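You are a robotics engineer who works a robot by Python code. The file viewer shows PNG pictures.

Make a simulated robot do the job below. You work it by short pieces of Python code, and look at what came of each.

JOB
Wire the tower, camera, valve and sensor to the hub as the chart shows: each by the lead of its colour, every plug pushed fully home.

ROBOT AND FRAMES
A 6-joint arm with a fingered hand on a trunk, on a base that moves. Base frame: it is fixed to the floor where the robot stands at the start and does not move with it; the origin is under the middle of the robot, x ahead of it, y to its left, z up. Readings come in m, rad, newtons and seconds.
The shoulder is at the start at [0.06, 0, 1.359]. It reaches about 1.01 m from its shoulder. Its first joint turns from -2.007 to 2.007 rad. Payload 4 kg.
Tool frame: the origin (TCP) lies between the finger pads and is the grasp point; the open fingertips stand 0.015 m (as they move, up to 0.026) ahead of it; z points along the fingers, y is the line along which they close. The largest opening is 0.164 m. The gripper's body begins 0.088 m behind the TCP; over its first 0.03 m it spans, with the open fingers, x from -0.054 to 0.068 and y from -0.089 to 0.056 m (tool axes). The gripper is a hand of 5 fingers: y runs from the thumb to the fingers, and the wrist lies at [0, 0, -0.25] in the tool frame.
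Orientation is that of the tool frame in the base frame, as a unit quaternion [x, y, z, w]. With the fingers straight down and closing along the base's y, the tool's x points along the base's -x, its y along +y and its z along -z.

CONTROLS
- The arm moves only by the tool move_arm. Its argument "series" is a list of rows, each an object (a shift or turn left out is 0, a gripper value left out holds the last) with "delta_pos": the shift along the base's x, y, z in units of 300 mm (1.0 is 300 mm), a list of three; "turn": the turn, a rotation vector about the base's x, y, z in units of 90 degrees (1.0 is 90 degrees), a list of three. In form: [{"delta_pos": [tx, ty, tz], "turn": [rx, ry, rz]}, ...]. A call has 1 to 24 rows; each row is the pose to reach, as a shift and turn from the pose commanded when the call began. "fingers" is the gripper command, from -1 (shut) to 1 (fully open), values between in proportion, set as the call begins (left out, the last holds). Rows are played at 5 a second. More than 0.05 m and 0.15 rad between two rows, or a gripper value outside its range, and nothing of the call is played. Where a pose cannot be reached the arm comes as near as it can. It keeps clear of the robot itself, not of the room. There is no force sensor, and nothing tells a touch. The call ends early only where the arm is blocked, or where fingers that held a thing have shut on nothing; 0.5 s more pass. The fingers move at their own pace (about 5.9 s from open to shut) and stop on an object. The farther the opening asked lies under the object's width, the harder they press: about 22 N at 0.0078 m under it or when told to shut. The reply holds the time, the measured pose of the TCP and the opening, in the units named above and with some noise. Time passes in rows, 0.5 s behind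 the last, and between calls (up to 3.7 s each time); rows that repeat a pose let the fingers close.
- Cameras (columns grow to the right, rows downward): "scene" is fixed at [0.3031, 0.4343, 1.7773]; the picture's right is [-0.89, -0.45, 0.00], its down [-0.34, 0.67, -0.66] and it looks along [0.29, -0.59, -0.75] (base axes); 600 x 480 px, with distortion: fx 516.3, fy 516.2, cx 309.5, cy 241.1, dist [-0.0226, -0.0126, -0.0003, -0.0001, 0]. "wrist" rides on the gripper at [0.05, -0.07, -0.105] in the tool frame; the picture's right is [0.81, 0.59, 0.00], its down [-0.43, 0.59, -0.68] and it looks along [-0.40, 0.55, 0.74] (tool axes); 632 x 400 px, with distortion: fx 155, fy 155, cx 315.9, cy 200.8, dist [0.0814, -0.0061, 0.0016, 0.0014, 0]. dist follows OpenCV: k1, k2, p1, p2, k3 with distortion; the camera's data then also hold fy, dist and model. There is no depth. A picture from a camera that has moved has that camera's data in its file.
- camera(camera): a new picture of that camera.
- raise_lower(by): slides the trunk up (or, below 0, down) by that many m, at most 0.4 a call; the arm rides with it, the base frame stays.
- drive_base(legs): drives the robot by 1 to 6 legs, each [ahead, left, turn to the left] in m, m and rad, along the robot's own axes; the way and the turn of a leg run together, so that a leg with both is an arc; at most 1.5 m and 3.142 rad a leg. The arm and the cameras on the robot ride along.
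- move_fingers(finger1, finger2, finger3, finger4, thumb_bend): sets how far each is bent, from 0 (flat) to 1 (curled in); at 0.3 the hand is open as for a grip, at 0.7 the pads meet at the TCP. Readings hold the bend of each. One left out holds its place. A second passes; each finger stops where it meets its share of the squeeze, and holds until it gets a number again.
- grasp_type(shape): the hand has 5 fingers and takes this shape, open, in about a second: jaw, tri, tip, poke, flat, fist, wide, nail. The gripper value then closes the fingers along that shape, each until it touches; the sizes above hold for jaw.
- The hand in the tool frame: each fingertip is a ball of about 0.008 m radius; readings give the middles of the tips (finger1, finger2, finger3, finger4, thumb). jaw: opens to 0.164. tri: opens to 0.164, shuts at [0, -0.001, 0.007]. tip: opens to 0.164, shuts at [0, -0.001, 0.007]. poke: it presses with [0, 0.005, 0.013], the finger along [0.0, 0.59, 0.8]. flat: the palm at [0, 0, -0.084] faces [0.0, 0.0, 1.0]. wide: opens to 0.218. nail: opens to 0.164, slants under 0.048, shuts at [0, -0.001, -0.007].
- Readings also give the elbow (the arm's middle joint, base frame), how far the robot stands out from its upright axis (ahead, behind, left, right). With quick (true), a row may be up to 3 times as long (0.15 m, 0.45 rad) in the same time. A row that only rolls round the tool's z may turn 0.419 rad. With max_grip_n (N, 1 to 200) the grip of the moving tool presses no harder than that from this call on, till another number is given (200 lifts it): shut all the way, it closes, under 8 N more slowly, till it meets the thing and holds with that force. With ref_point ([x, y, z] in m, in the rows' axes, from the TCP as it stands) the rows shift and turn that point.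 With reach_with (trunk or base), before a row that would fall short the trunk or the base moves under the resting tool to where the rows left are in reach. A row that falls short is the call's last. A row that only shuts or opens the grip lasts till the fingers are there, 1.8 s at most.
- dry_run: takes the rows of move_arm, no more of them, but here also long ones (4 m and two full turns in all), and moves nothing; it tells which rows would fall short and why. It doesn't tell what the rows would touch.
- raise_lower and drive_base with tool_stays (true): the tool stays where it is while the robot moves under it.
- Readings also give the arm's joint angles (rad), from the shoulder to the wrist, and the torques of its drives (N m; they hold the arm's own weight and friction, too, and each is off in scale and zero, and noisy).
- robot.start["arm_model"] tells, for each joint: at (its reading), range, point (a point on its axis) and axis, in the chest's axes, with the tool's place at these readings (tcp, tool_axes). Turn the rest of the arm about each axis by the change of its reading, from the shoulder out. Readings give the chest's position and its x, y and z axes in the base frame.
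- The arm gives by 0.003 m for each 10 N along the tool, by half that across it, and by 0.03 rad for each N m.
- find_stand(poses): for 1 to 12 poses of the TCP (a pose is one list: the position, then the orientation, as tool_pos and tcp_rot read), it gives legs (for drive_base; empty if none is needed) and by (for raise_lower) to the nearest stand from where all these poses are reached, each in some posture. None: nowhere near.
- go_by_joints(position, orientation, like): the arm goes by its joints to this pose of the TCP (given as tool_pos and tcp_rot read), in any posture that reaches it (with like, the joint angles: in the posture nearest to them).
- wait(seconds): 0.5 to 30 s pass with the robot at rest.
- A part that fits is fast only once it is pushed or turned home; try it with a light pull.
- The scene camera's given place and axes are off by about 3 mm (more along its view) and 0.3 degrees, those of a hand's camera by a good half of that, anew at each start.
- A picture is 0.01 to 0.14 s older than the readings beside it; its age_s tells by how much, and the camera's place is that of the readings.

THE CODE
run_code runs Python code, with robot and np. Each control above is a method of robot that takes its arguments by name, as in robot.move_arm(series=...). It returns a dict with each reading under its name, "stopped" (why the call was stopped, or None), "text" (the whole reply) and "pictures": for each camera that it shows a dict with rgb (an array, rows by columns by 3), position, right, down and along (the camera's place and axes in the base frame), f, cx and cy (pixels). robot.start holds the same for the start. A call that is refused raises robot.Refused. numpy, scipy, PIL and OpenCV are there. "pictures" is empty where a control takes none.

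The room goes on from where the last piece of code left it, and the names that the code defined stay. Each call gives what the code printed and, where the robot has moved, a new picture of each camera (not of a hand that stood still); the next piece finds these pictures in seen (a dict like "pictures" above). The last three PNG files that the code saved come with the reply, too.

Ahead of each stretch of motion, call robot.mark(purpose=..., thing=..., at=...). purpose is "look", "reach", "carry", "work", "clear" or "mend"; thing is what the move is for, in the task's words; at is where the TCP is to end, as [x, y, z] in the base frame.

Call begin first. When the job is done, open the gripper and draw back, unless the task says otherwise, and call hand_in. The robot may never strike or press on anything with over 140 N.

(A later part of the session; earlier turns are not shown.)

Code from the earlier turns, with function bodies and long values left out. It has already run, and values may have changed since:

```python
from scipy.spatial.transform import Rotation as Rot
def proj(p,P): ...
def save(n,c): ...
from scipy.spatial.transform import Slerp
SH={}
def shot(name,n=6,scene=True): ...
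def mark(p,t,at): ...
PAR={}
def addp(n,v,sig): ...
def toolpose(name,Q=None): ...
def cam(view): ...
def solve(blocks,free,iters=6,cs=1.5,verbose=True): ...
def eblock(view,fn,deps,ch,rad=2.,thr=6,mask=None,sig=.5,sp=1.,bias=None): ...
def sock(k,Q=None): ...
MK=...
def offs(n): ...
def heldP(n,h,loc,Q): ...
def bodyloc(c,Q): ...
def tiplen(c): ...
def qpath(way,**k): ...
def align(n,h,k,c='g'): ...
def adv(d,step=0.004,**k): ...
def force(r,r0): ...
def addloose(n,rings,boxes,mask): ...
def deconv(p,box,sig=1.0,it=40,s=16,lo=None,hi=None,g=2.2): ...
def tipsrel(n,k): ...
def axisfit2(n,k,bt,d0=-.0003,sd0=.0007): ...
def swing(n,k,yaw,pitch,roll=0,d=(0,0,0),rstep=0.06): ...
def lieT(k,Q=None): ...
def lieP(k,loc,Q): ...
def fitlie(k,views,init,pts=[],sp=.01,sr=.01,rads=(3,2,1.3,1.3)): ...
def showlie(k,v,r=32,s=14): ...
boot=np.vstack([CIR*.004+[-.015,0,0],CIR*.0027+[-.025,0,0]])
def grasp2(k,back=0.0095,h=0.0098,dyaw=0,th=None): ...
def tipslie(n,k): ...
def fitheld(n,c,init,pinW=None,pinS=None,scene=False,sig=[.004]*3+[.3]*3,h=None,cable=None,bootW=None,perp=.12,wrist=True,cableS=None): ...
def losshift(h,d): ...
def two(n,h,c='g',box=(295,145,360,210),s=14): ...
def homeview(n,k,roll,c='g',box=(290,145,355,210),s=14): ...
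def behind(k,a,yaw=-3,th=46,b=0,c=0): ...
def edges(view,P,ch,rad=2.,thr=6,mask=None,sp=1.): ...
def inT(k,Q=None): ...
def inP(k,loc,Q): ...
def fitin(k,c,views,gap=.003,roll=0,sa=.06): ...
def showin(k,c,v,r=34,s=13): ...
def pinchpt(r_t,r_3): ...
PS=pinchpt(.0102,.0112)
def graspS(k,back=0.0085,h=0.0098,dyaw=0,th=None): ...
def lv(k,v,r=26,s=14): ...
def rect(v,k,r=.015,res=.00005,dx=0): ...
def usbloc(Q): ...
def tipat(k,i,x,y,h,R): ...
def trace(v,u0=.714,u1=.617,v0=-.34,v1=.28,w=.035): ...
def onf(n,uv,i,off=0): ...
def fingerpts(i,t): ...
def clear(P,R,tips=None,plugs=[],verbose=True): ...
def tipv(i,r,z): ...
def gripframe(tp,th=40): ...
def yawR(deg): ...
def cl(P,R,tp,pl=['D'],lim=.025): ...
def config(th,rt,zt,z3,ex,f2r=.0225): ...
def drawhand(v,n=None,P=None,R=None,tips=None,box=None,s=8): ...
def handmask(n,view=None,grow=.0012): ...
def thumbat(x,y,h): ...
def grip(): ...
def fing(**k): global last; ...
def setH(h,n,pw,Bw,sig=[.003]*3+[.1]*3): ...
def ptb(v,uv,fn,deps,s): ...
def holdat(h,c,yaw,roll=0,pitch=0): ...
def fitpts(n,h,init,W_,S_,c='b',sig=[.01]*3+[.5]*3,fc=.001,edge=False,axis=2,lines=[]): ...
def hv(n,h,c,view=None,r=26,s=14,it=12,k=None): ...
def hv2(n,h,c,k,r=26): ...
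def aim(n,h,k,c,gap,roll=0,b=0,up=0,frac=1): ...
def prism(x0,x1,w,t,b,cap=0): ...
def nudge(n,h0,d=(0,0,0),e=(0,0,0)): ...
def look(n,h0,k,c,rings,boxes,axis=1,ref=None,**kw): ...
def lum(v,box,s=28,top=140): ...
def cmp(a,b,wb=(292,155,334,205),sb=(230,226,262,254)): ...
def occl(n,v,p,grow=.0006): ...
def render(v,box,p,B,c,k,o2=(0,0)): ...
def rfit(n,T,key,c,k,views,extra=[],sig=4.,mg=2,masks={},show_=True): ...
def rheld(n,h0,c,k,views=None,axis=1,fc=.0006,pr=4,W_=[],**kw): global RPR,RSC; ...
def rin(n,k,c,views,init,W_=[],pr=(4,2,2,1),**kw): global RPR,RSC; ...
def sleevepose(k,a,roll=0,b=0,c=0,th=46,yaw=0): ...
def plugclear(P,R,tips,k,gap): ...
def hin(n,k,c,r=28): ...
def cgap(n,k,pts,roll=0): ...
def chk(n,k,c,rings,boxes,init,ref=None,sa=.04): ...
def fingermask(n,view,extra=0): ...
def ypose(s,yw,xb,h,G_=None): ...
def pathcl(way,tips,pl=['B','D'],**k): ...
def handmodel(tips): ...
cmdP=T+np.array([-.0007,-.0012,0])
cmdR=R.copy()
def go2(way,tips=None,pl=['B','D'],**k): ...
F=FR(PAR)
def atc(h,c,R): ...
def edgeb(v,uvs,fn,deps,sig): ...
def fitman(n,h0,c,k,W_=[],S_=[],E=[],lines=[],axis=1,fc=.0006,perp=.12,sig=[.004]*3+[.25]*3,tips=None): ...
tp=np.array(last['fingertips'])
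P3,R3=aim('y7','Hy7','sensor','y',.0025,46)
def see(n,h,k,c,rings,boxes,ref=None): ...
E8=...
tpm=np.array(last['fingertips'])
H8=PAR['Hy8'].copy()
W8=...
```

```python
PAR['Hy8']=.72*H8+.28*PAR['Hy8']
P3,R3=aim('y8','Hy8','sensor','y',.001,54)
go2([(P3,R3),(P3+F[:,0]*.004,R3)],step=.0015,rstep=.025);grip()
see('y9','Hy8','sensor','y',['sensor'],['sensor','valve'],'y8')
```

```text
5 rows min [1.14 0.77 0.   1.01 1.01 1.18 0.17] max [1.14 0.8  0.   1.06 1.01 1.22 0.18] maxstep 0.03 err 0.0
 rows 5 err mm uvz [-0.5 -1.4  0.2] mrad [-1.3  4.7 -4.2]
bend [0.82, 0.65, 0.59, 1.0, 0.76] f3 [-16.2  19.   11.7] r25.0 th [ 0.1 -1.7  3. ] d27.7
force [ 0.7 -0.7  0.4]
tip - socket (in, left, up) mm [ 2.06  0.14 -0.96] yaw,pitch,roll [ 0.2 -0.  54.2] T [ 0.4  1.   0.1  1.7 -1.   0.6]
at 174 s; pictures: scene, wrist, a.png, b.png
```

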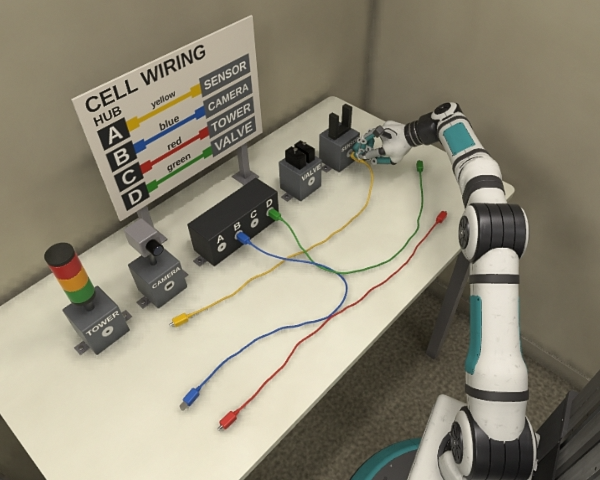

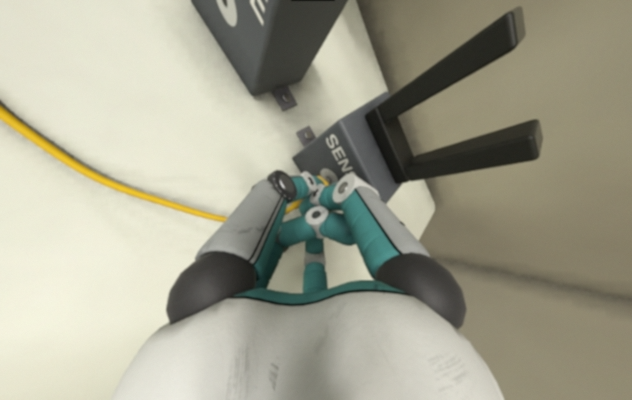

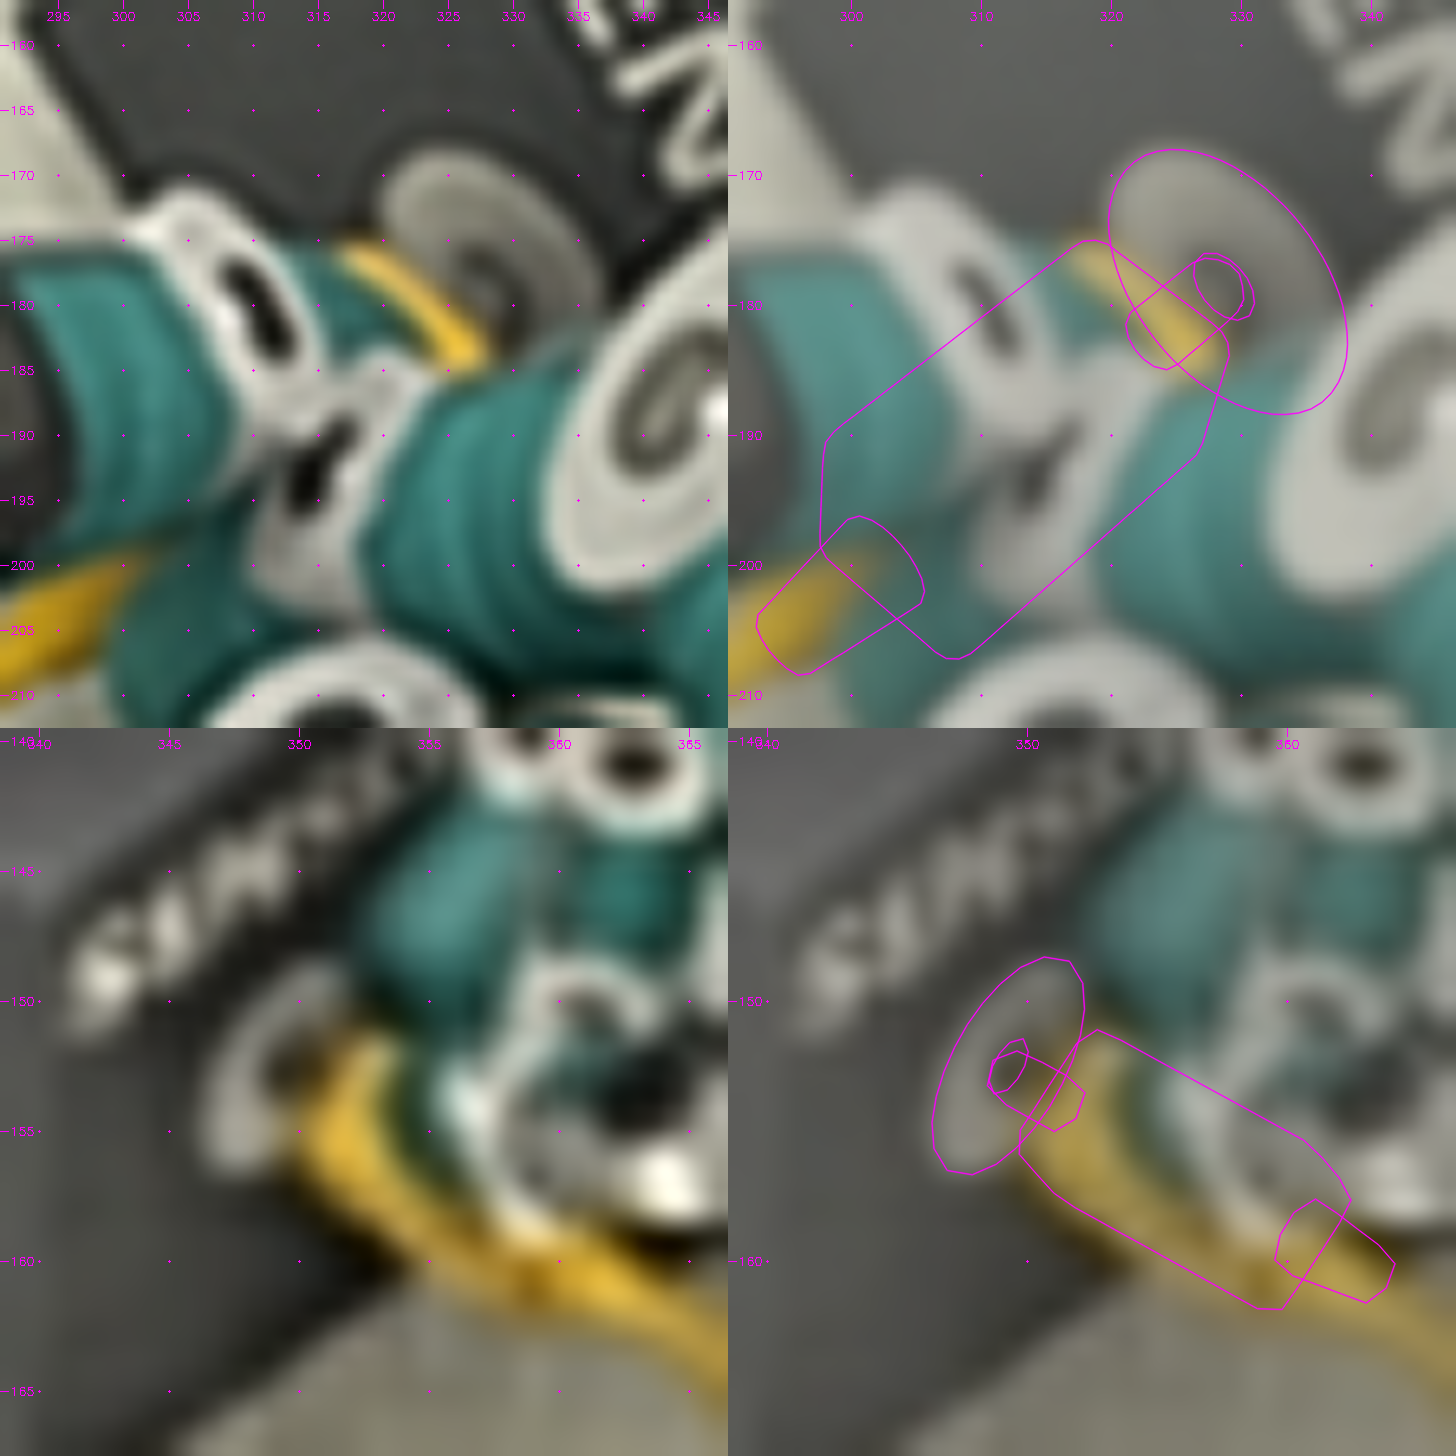

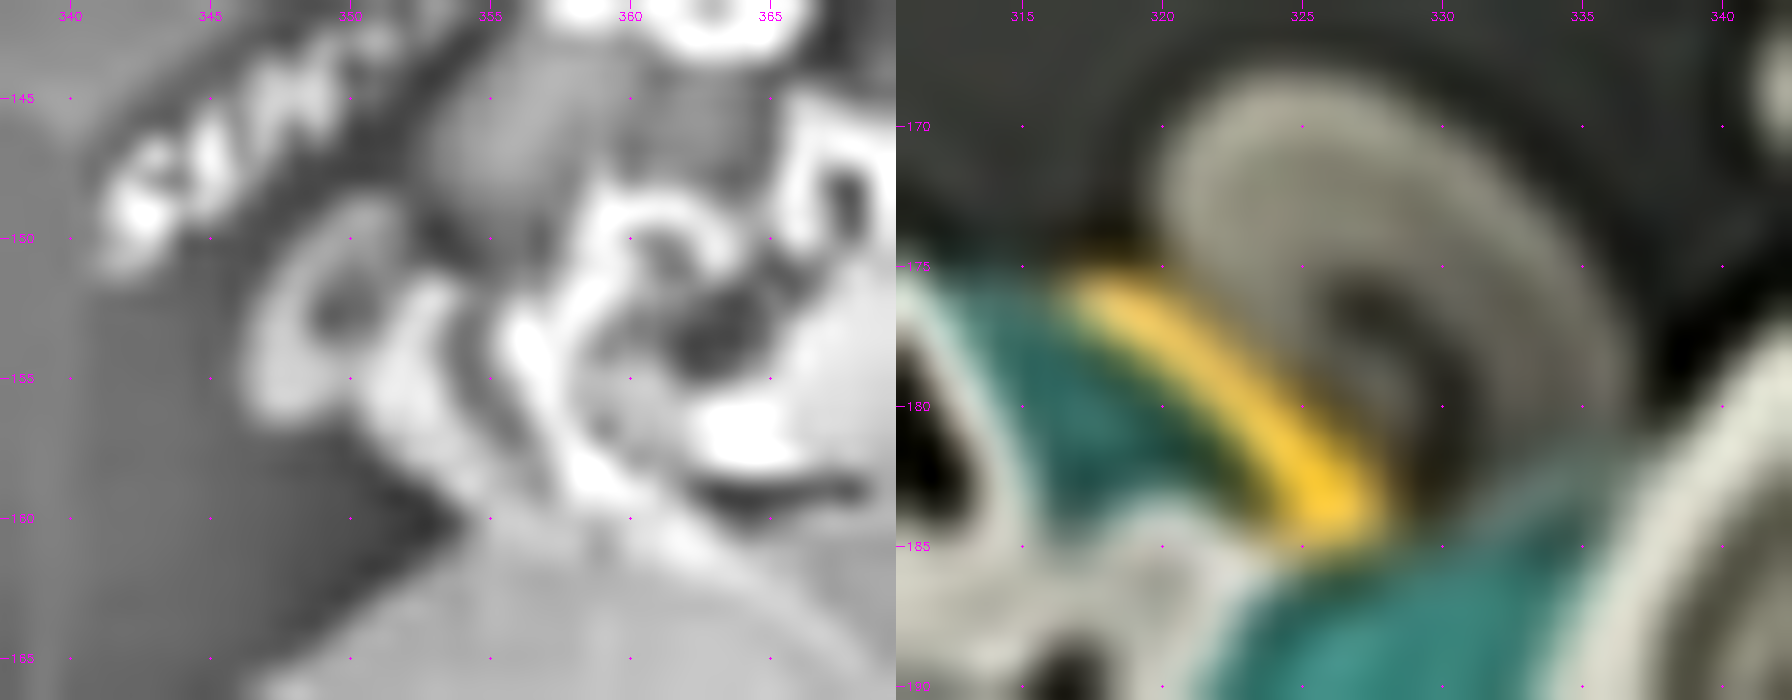

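```python
adv([.005,0,.0005],step=.0014,quiet=True);grip()
see('y10','Hy8','sensor','y',['sensor'],['sensor','valve'],'y8');tipsrel('y10','sensor')
```

```text
rows 4 err mm uvz [-1.7 -1.9  1.8] mrad [-0.4  6.7 -5.8]
bend [0.83, 0.65, 0.59, 1.0, 0.76] f3 [-18.8  18.9  12.6] r26.7 th [ 0.1 -1.7  3. ] d29.6
force [ 4.4 -0.6  0.1]
tip - socket (in, left, up) mm [ 7.03 -0.72  0.82] yaw,pitch,roll [ 0.2  0.  54.2] T [ 1.4  0.4 -0.2  1.6 -1.3 -0.1]
y10 tips rel. socket f1,f2,f3,th [[-39.3, -7.9, 12.8], [-7.9, -10.5, 18.4], [-20.8, -12.3, -10.0], [-22.8, 4.0, 14.6]] mid [-21.8  -4.1   2.3]
at 176 s; pictures: scene, wrist, a.png, b.png
```

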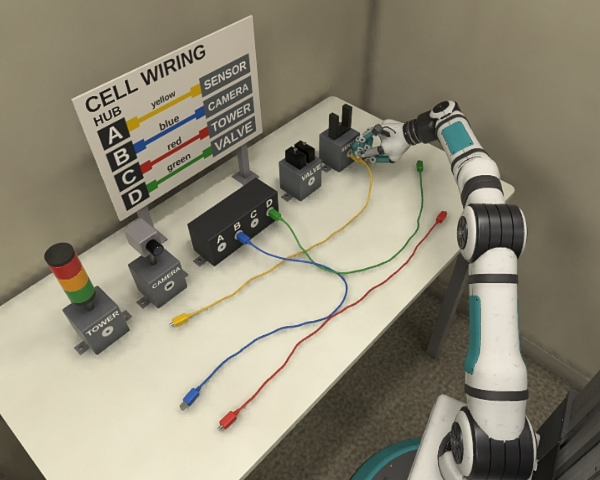

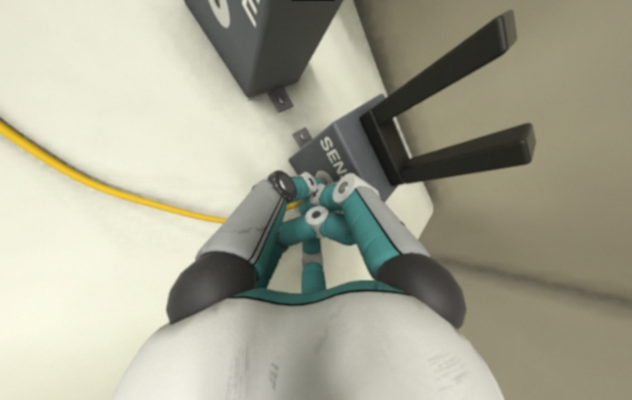

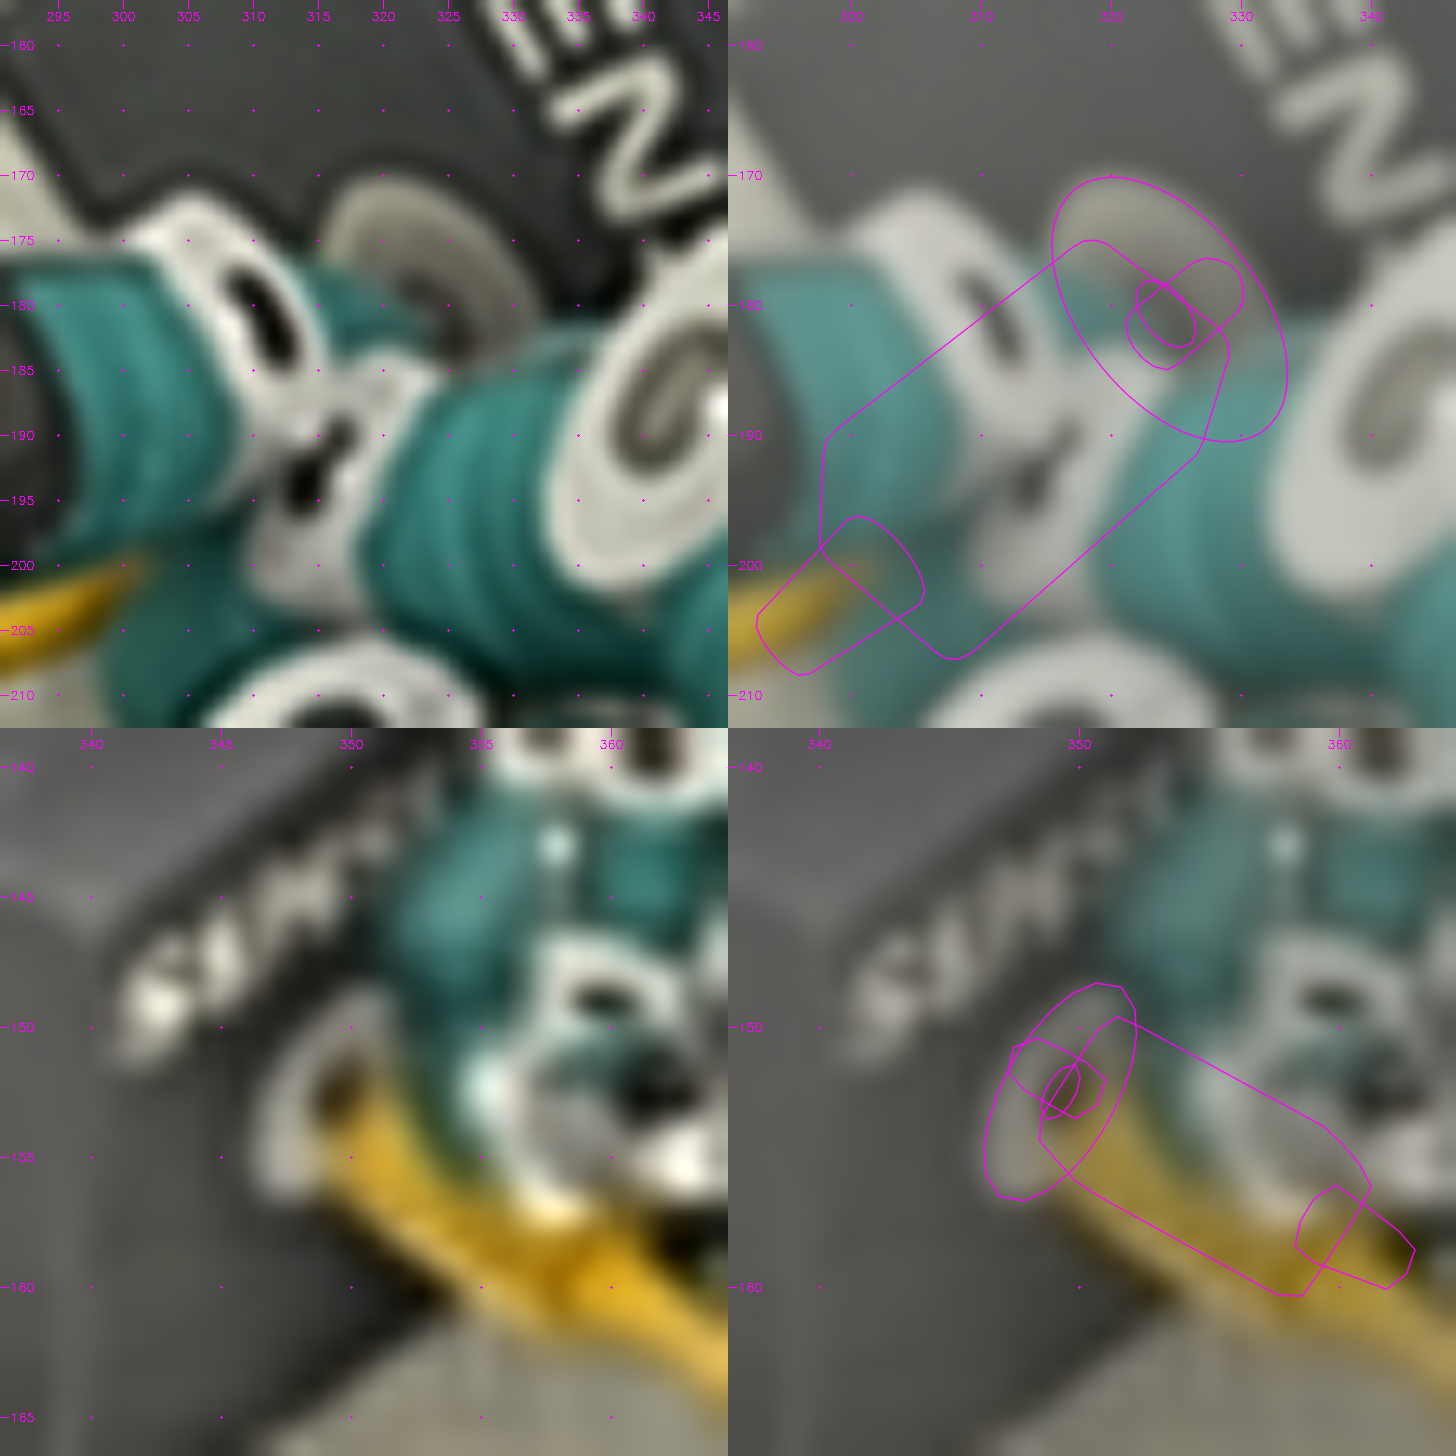

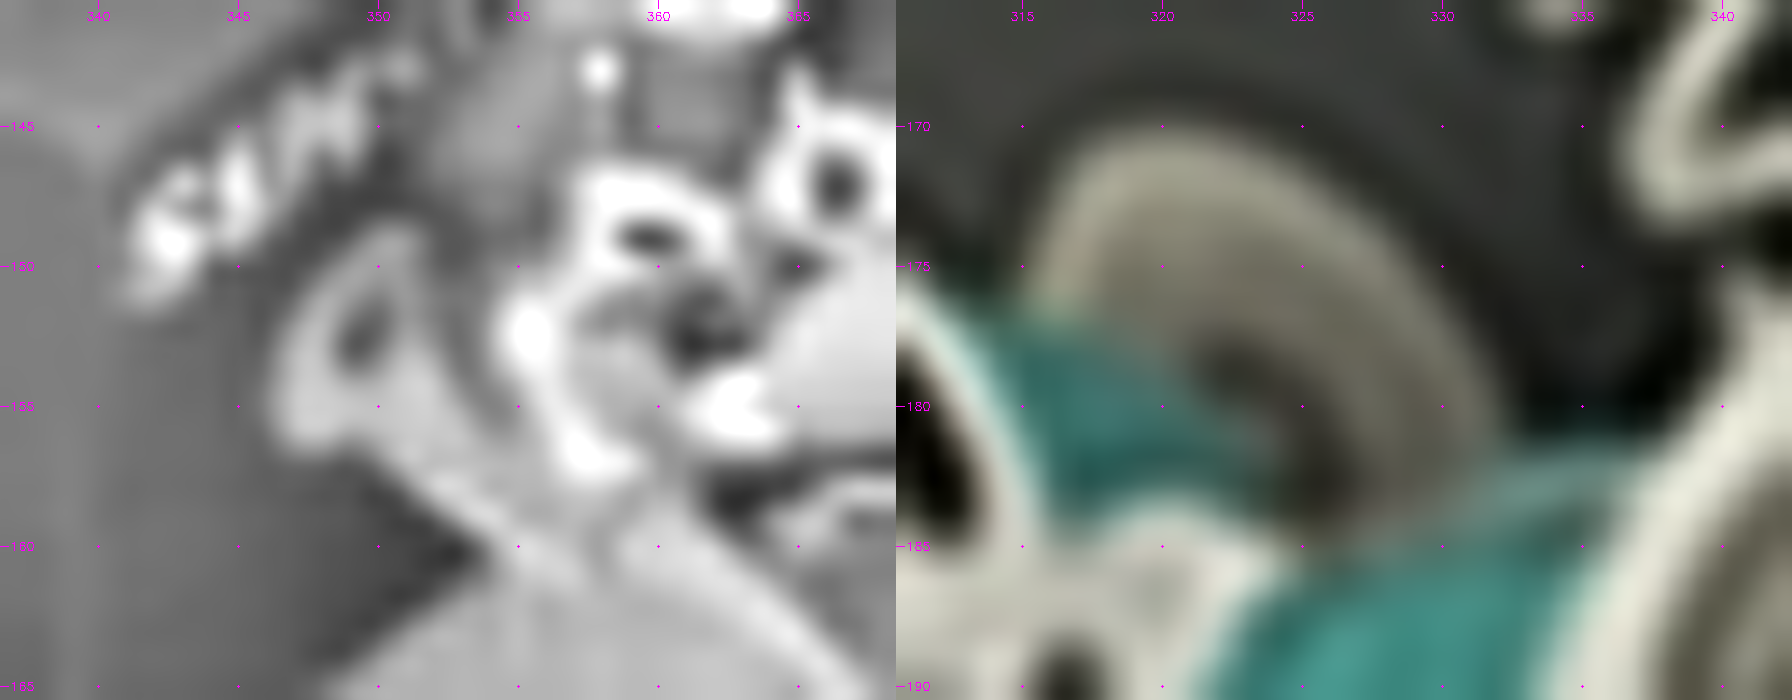

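```python
def plugcl(P,R,tips,k,gap,roll):
    M=handmodel(tips);o={};B=F@Rot.from_euler('x',roll,degrees=True).as_matrix()
    for n in('f1','f2','f3','f4','th'):
        X=(P+M[n][:,:3]@R.T-sock(k))@B+[.015+gap,0,0];d=np.abs(X)-[.015,.0076,.0076];db=np.linalg.norm(np.maximum(d,0),axis=1)
        dc=np.sqrt(X[:,1]**2+X[:,2]**2+np.maximum(np.abs(X[:,0]+.03)-.015,0)**2)-.003;o[n]=round(float((np.minimum(db,dc)-M[n][:,3]).min())*1e3,1)
    return o
def opent(rt=.019,r3=.034,r2=.021):
    tp=np.array(last['fingertips']);tp[4]=tipv(4,rt,.0065);tp[2]=tipv(2,r3,.007);tp[1]=tipv(1,r2,.007);return tp
tpo=opent();T,Rm=toolpose('y10');print(offs('y10')@F*1e3)
Ps,Rs=sleevepose('sensor',-45.5,9)
for s in np.linspace(0,1,6):
    P=T*(1-s)+Ps*s;R=Slerp([0,1],Rot.from_matrix([Rm,Rs]))(s).as_matrix();print(s,plugcl(P,R,tpo,'sensor',.006,54),cl(P,R,tpo))
qpath([(Ps,Rs),(Ps+F[:,0]*.02,Rs)],step=.005)
for n in('b19','b20','b21','b22','b23','g43','g44','g45','g46','g47'):
    k='B' if n[0]=='b' else 'D';tipsrel(n,k)
```

```text
[-0.46582214 -1.17577238  1.62153207]
0.0 {'f1': -1.2, 'f2': 4.7, 'f3': 6.1, 'f4': 6.7, 'th': 9.9} {'table': (24.2, 'f3'), 'sensor': (-1.0, 'f2')}
0.2 {'f1': 1.8, 'f2': 4.4, 'f3': 7.8, 'f4': 8.5, 'th': 7.4} {'sensor': (4.1, 'f2')}
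0.4 {'f1': 2.1, 'f2': 4.1, 'f3': 9.5, 'f4': 10.8, 'th': 5.0} {'sensor': (9.1, 'f2')}
0.6000000000000001 {'f1': 1.4, 'f2': 3.8, 'f3': 11.3, 'f4': 12.6, 'th': 3.2} {'sensor': (14.1, 'f2')}
0.8 {'f1': 0.7, 'f2': 3.5, 'f3': 14.3, 'f4': 14.5, 'th': 3.5} {'sensor': (19.0, 'f2')}
1.0 {'f1': 0.0, 'f2': 3.1, 'f3': 18.1, 'f4': 16.1, 'th': 6.1} {'sensor': (23.9, 'f2')}
10 rows min [1.07 0.6  0.   1.04 0.83 0.91 0.1 ] max [1.13 0.78 0.   1.28 0.99 1.18 0.17] maxstep 0.07 err 0.0
b19 tips rel. socket f1,f2,f3,th [[-62.5, -12.8, -0.0], [-28.6, -24.6, 2.1], [-49.4, -26.8, -24.8], [-48.3, 13.0, 4.0]] mid [-48.9  -6.9 -10.4]
b20 tips rel. socket f1,f2,f3,th [[-62.9, -12.7, 2.4], [-29.0, -24.4, 4.5], [-44.9, -13.4, -11.7], [-46.0, 6.7, 4.3]] mid [-45.5  -3.4  -3.7]
b21 tips rel. socket f1,f2,f3,th [[-56.6, -9.9, 5.3], [-20.3, -21.8, 7.1], [-38.1, -7.3, -4.6], [-37.3, 8.6, 6.2]] mid [-37.7   0.6   0.8]
b22 tips rel. socket f1,f2,f3,th [[-55.2, -9.5, 3.7], [-19.8, -19.6, 5.9], [-36.5, -8.5, -6.0], [-37.0, 5.1, 3.8]] mid [-36.7  -1.7  -1.1]
b23 tips rel. socket f1,f2,f3,th [[-62.9, -10.2, 3.9], [-28.8, -21.3, 7.0], [-45.0, -8.7, -3.9], [-45.6, 4.6, 5.0]] mid [-45.3  -2.    0.5]
g43 tips rel. socket f1,f2,f3,th [[-56.4, -4.4, 7.2], [-19.9, -15.5, 16.0], [-42.2, -21.8, -5.8], [-39.7, 25.2, -4.6]] mid [-41.    1.7  -5.2]
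g44 tips rel. socket f1,f2,f3,th [[-63.9, -4.7, 6.1], [-27.3, -15.8, 14.9], [-45.6, -7.7, -3.2], [-44.5, 14.1, -3.8]] mid [-45.    3.2  -3.5]
g45 tips rel. socket f1,f2,f3,th [[-56.5, -4.5, 7.9], [-19.8, -16.8, 16.9], [-38.6, -8.2, -1.8], [-38.4, 11.6, -1.1]] mid [-38.5   1.7  -1.5]
g46 tips rel. socket f1,f2,f3,th [[-53.6, -6.1, 9.4], [-16.8, -18.3, 18.2], [-36.8, -9.9, -1.4], [-34.5, 10.8, -0.2]] mid [-35.7   0.5  -0.8]
g47 tips rel. socket f1,f2,f3,th [[-59.6, -7.1, 9.0], [-22.8, -18.6, 17.3], [-40.1, -10.6, -0.5], [-40.4, 7.9, 0.2]] mid [-40.3  -1.3  -0.1]
at 176 s; pictures: none, as the robot has not moved
```

```python
adv([-.002,0,0],quiet=True)
fing(thumb_bend=.635,finger3=.575,finger2=.635)
Ps,Rs=sleevepose('sensor',-45.5,9,.5,-.5)
go2([(Ps,Rs)],step=.008,rstep=.08)
def seein(n,k,c,rings,boxes,init,ref=None):
    grip();shot(n);addloose(n,rings,boxes,handmask(n)|MK['g39']);tipsrel(n,k)
    if ref: print('force',force(last,SH[ref]['r']))
    addp('I'+k,[init[0]/1e3]+list(np.radians(init[1:])),[.005,.06,.06,.3]);hin(n,k,c)
    T,R=toolpose(n);print('pinch pt',((T+R@PS-sock(k))@F*1e3).round(1))
seein('y11','sensor','y',['sensor'],['sensor','valve'],[6,0,0,54])
```

```text
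rows 1 err mm uvz [ 0.7 -0.   1.5] mrad [-2.2  4.9 -6.9]
t 177.7 None bend [0.82, 0.63, 0.57, 1.0, 0.63] f3 [-23.9  22.5  10.7] r32.8 th [  0.1 -24.7   7.8] d53.0
4 rows min [1.09 0.6  0.   1.06 0.85 0.91 0.1 ] max [1.13 0.77 0.   1.28 0.98 1.16 0.17] maxstep 0.1 err 0.0
 rows 4 err mm uvz [ 0.4 -0.5 -0.6] mrad [-0.6  5.1 -6. ]
bend [0.82, 0.63, 0.56, 1.0, 0.64] f3 [-22.3  29.7   7.7] r37.1 th [ -0.3 -22.    6.1] d56.2
y11 tips rel. socket f1,f2,f3,th [[-61.2, -7.1, 7.5], [-29.3, -16.1, 12.1], [-50.0, -33.9, -13.0], [-47.2, 20.6, 0.1]] mid [-48.6  -6.6  -6.4]
pinch pt [-44.1  -0.8  -1.1]
at 179 s; pictures: scene, wrist, a.png
```

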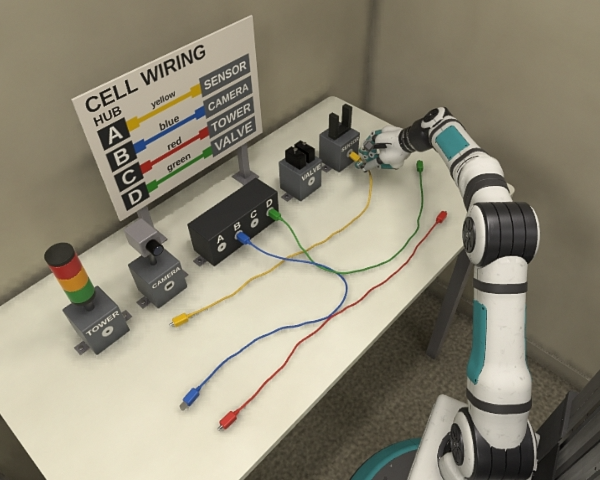

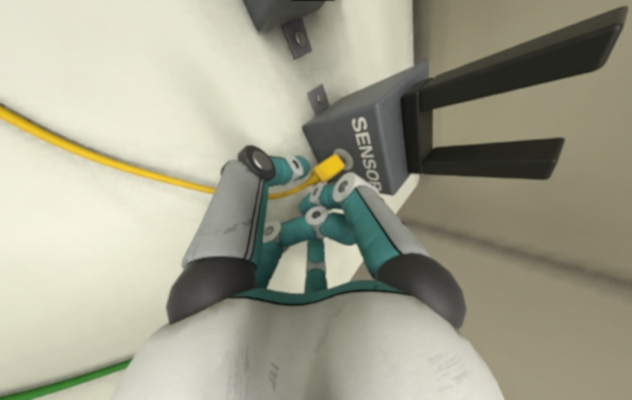

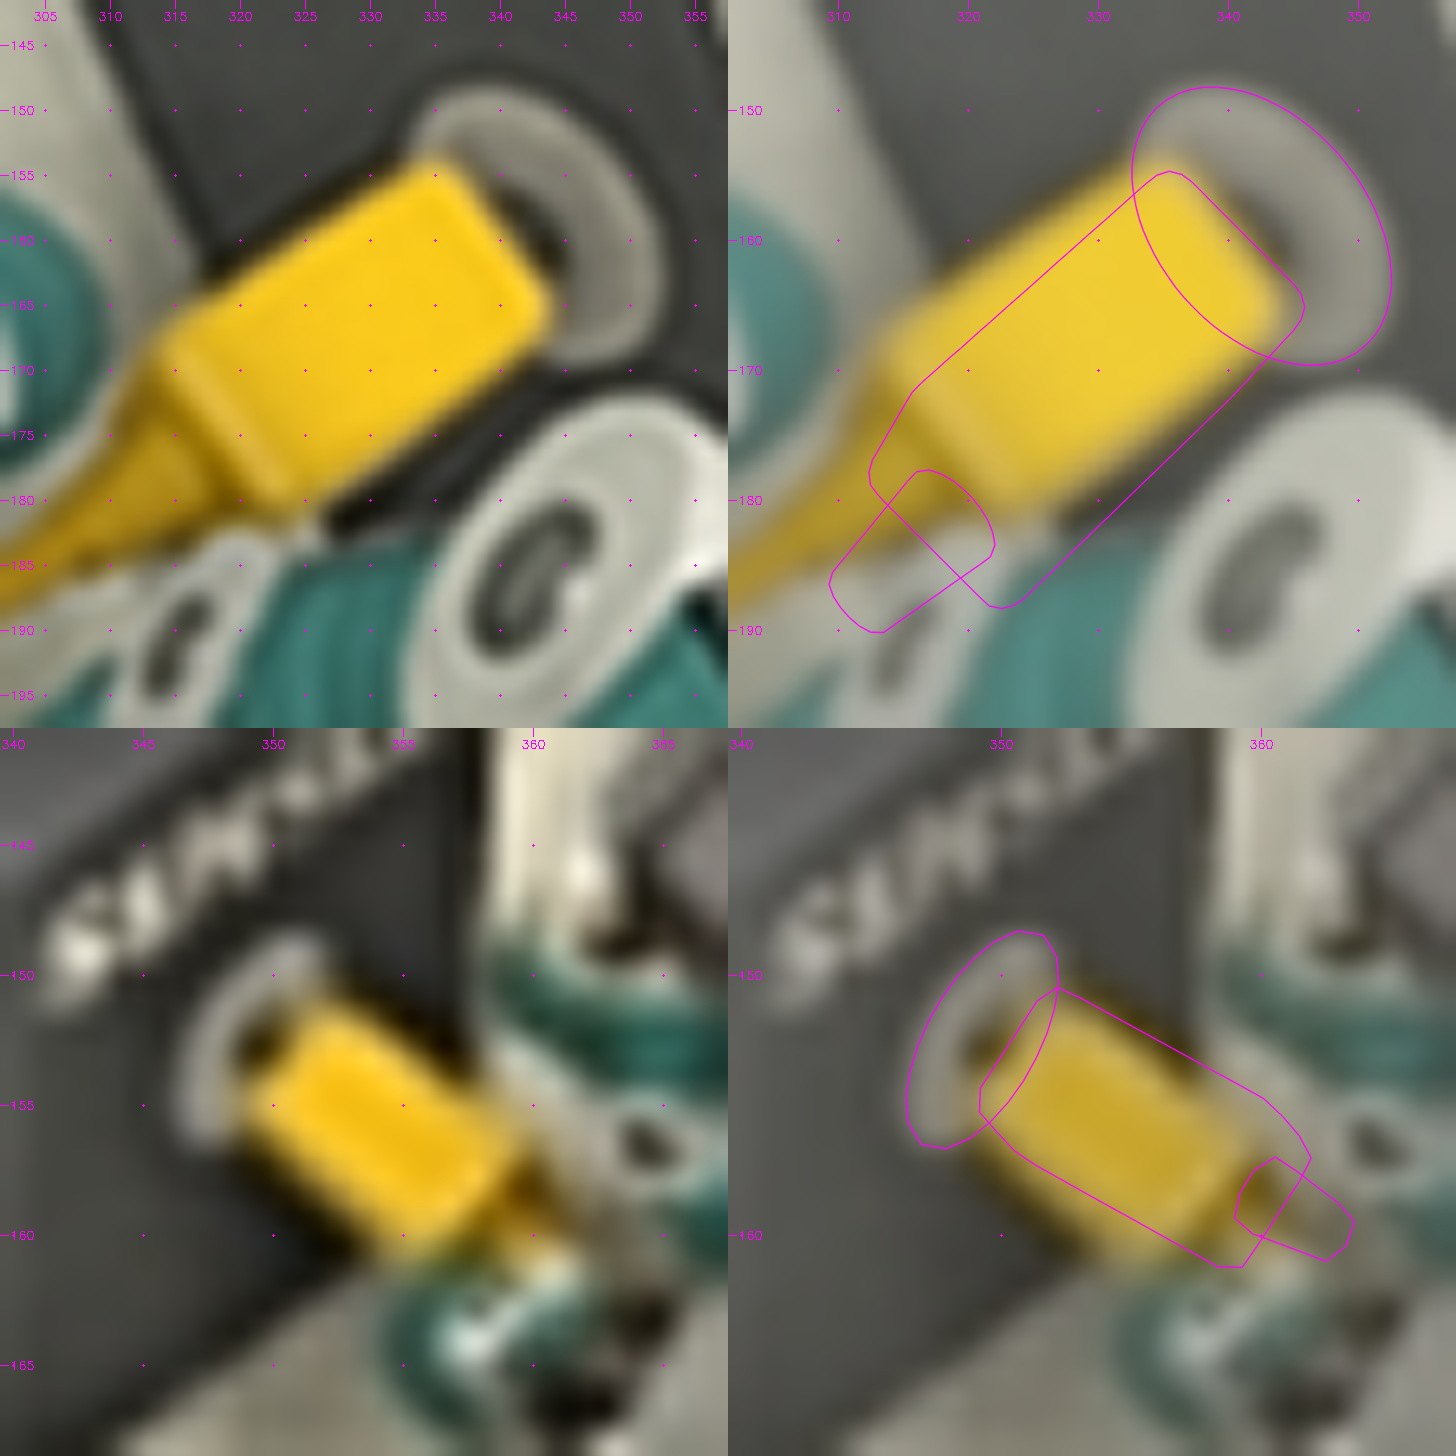

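```python
def fitinman(n,k,c,init,E,sa=.15):
    key='I'+k;addp(key,[init[0]/1e3]+list(np.radians(init[1:])),[.004,sa,sa,.25]);B0=[]
    for v,part,uvs,s in E:
        loc={'body':bodyloc(c,PAR),'boot':boot}[part];B0.append(edgeb(n+v,uvs,lambda Q,loc=loc:inP(k,loc,Q),[key],s))
    sd=solve(B0,[key],10,cs=3.,verbose=False)[key];d=PAR[key]
    print(k,'gap',(d[0]*1e3).round(2),'+-',(sd[0]*1e3).round(2),'yaw,pitch,roll',np.degrees(d[1:]).round(1),np.degrees(sd[1:]).round(1),'sleeve',((inP(k,np.array([-.022,0,0]),PAR)-sock(k))@F*1e3).round(1),[b[0](PAR).round(1).tolist() for b in B0]);hin(n,k,c)
def fitin2(n,k,c,init,views=None,sa=.12):
    addp('I'+k,[init[0]/1e3]+list(np.radians(init[1:])),[.005,sa,sa,.3])
    for rad in(3,2,1.3,1.3):
        B=[eblock(v,lambda Q:inP(k,bodyloc(c,Q),Q),['I'+k],c,rad,8,fingermask(n,v),sig=.6,bias='bp') for v in views or[n,n+'_s']];B=[b for b in B if b]
        sd=solve(B,['I'+k],5,cs=1.,verbose=False)['I'+k]
    d=PAR['I'+k];print(k,'gap mm',(d[0]*1e3).round(2),'+-',(sd[0]*1e3).round(2),'yaw,pitch,roll',np.degrees(d[1:]).round(1),np.degrees(sd[1:]).round(1),'sleeve',((inP(k,np.array([-.022,0,0]),PAR)-sock(k))@F*1e3).round(1));hin(n,k,c)
fitin2('y11','sensor','y',[6,-7,-3,54])
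fitinman('y11','sensor','y',[6,-7,-3,54],[('','body',[(316,165.3),(325,159.2),(333,154.2),(338,157),(342.7,163),(342.5,168),(334,174.7),(326,180.6),(312.3,170),(310.8,174)],.4),('_s','body',[(349,154.8),(350.8,152.3),(354,151.9),(358,154.9),(350.6,157.7),(354,160.3)],.25)])
```

```text
sensor gap mm 5.48 +- 0.46 yaw,pitch,roll [ -1.7 -13.2  60.5] [1.2 2.4 2.3] sleeve [-41.3   1.3 -10.2]
sensor gap 6.74 +- 0.67 yaw,pitch,roll [-5.8 -3.3 56. ] [1.3 2.4 1.9] sleeve [-43.4   4.6  -2.6] [[0.9, 1.3, 0.7, -0.8, -0.9, 0.5, -0.7, -0.5, -1.4, -3.2], [-0.6, 0.2, 0.7, 0.5, 0.6, 0.8]]
at 179 s; pictures: a.png
```

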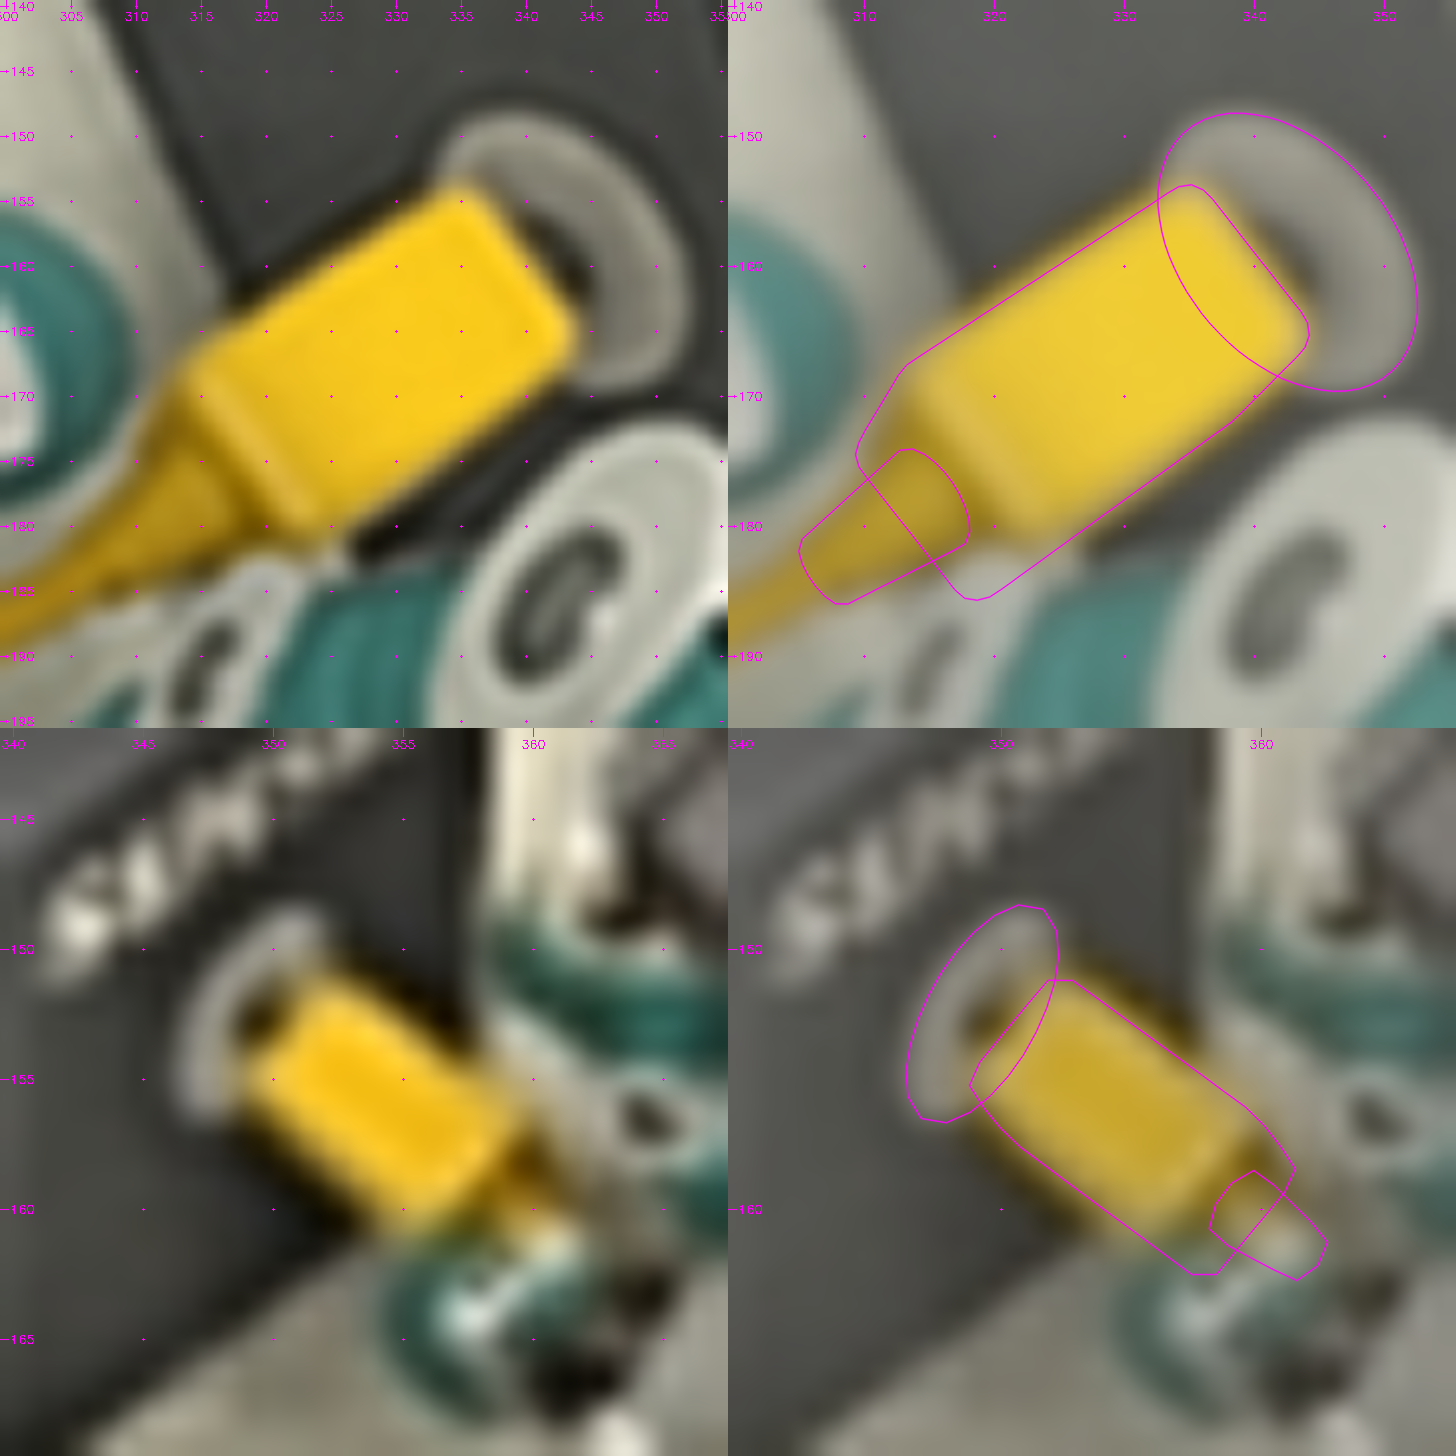

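```python
adv([-.0015,.0037,-.0024],quiet=True,step=.003)
fing(thumb_bend=.68,finger3=.70);fing(thumb_bend=.70,finger3=.712)
seein('y12','sensor','y',['sensor'],['sensor','valve'],[6.5,-4,-4,56],'y11')
```

```text
rows 2 err mm uvz [ 0.8 -0.4  1.1] mrad [-0.8  2.5 -6. ]
t 181.0 None bend [0.82, 0.63, 0.64, 1.0, 0.68] f3 [-9.6 14.4  9.5] r17.3 th [ -0.2 -12.3   6.5] d28.5
t 182.0 None bend [0.82, 0.63, 0.68, 1.0, 0.72] f3 [-5.   9.7  8.1] r10.9 th [ 0.8 -7.7  6.5] d18.4
bend [0.82, 0.63, 0.68, 1.0, 0.72] f3 [-5.   9.7  8.1] r10.9 th [ 0.8 -7.7  6.5] d18.4
y12 tips rel. socket f1,f2,f3,th [[-63.7, -2.8, 5.8], [-31.8, -11.7, 10.3], [-44.8, -6.6, -4.0], [-45.7, 11.3, 0.1]] mid [-45.3   2.4  -2. ]
force [2.1 0.8 0.7]
pinch pt [-46.6   3.7  -2.7]
at 182 s; pictures: scene, wrist, a.png
```

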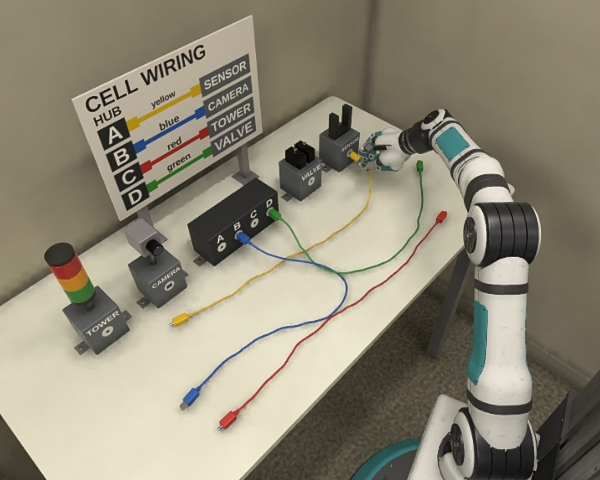

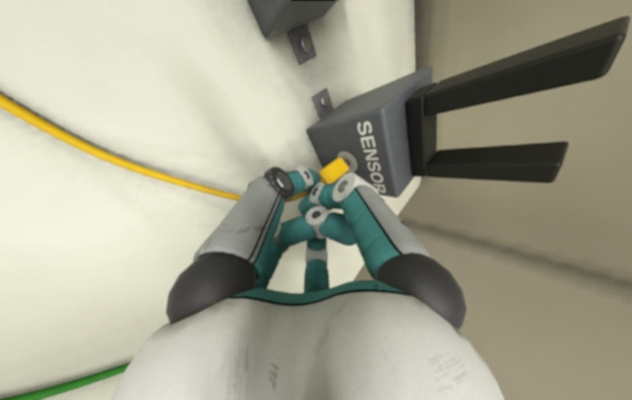

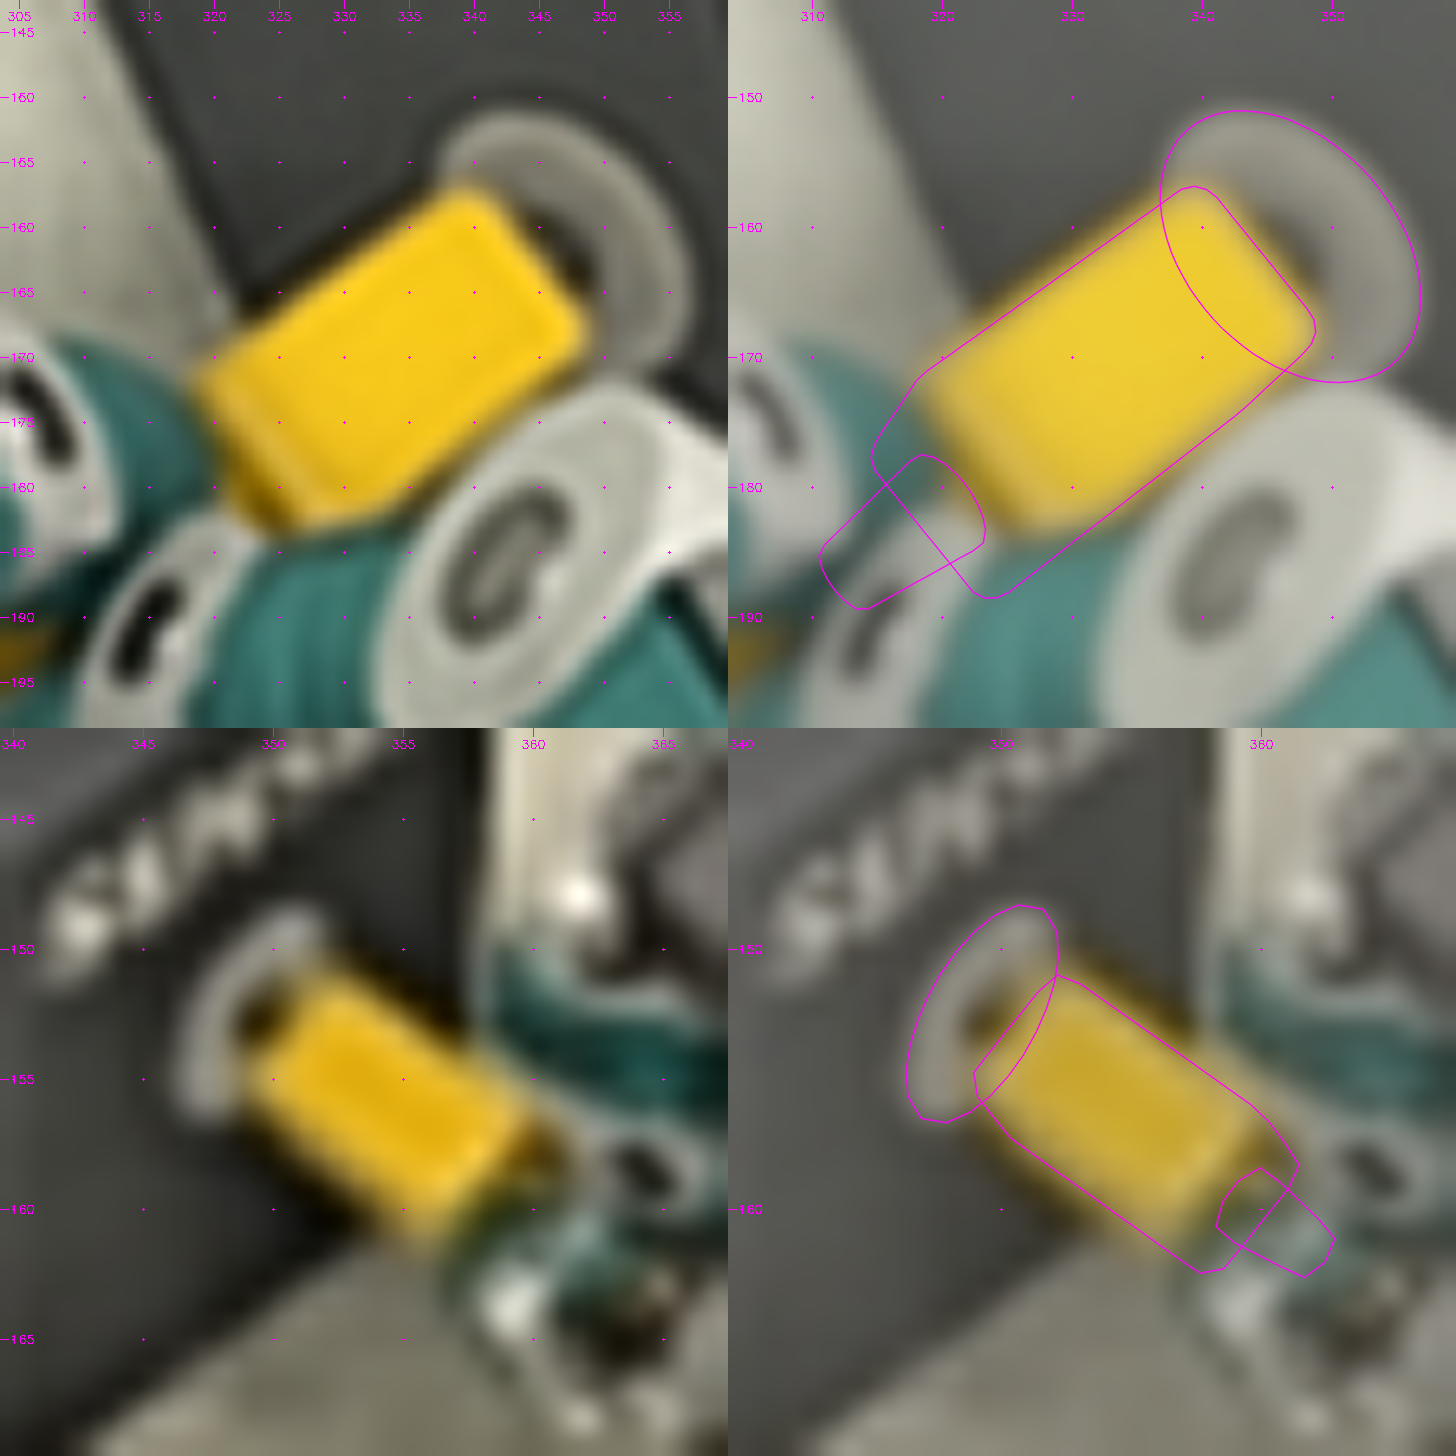

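```python
P0=cmdP.copy()
go2([(P0+F@[.003,-.002,.0012],cmdR),(P0+F@[.0135,-.002,.0003],cmdR)],step=.002)
seein('y13','sensor','y',['sensor'],['sensor','valve'],[1,0,0,56],'y11')
```

```text
8 rows min [1.07 0.6  0.   1.25 0.84 0.9  0.1 ] max [1.09 0.63 0.   1.29 0.85 0.91 0.12] maxstep 0.01 err 0.0
 rows 8 err mm uvz [-6.3 -1.9  1.4] mrad [ 2.1  7.6 -7.1]
bend [0.82, 0.63, 0.69, 1.0, 0.71] f3 [-6.6  8.6  7.1] r10.8 th [ 0.1 -7.9  5.9] d17.8
y13 tips rel. socket f1,f2,f3,th [[-56.1, -5.9, 6.9], [-24.2, -14.8, 11.3], [-39.3, -9.1, -3.5], [-39.1, 8.2, 1.0]] mid [-39.2  -0.4  -1.2]
force [14.1  1.5  0.2]
pinch pt [-39.1   0.5  -1.7]
at 184 s; pictures: scene, wrist, a.png
```

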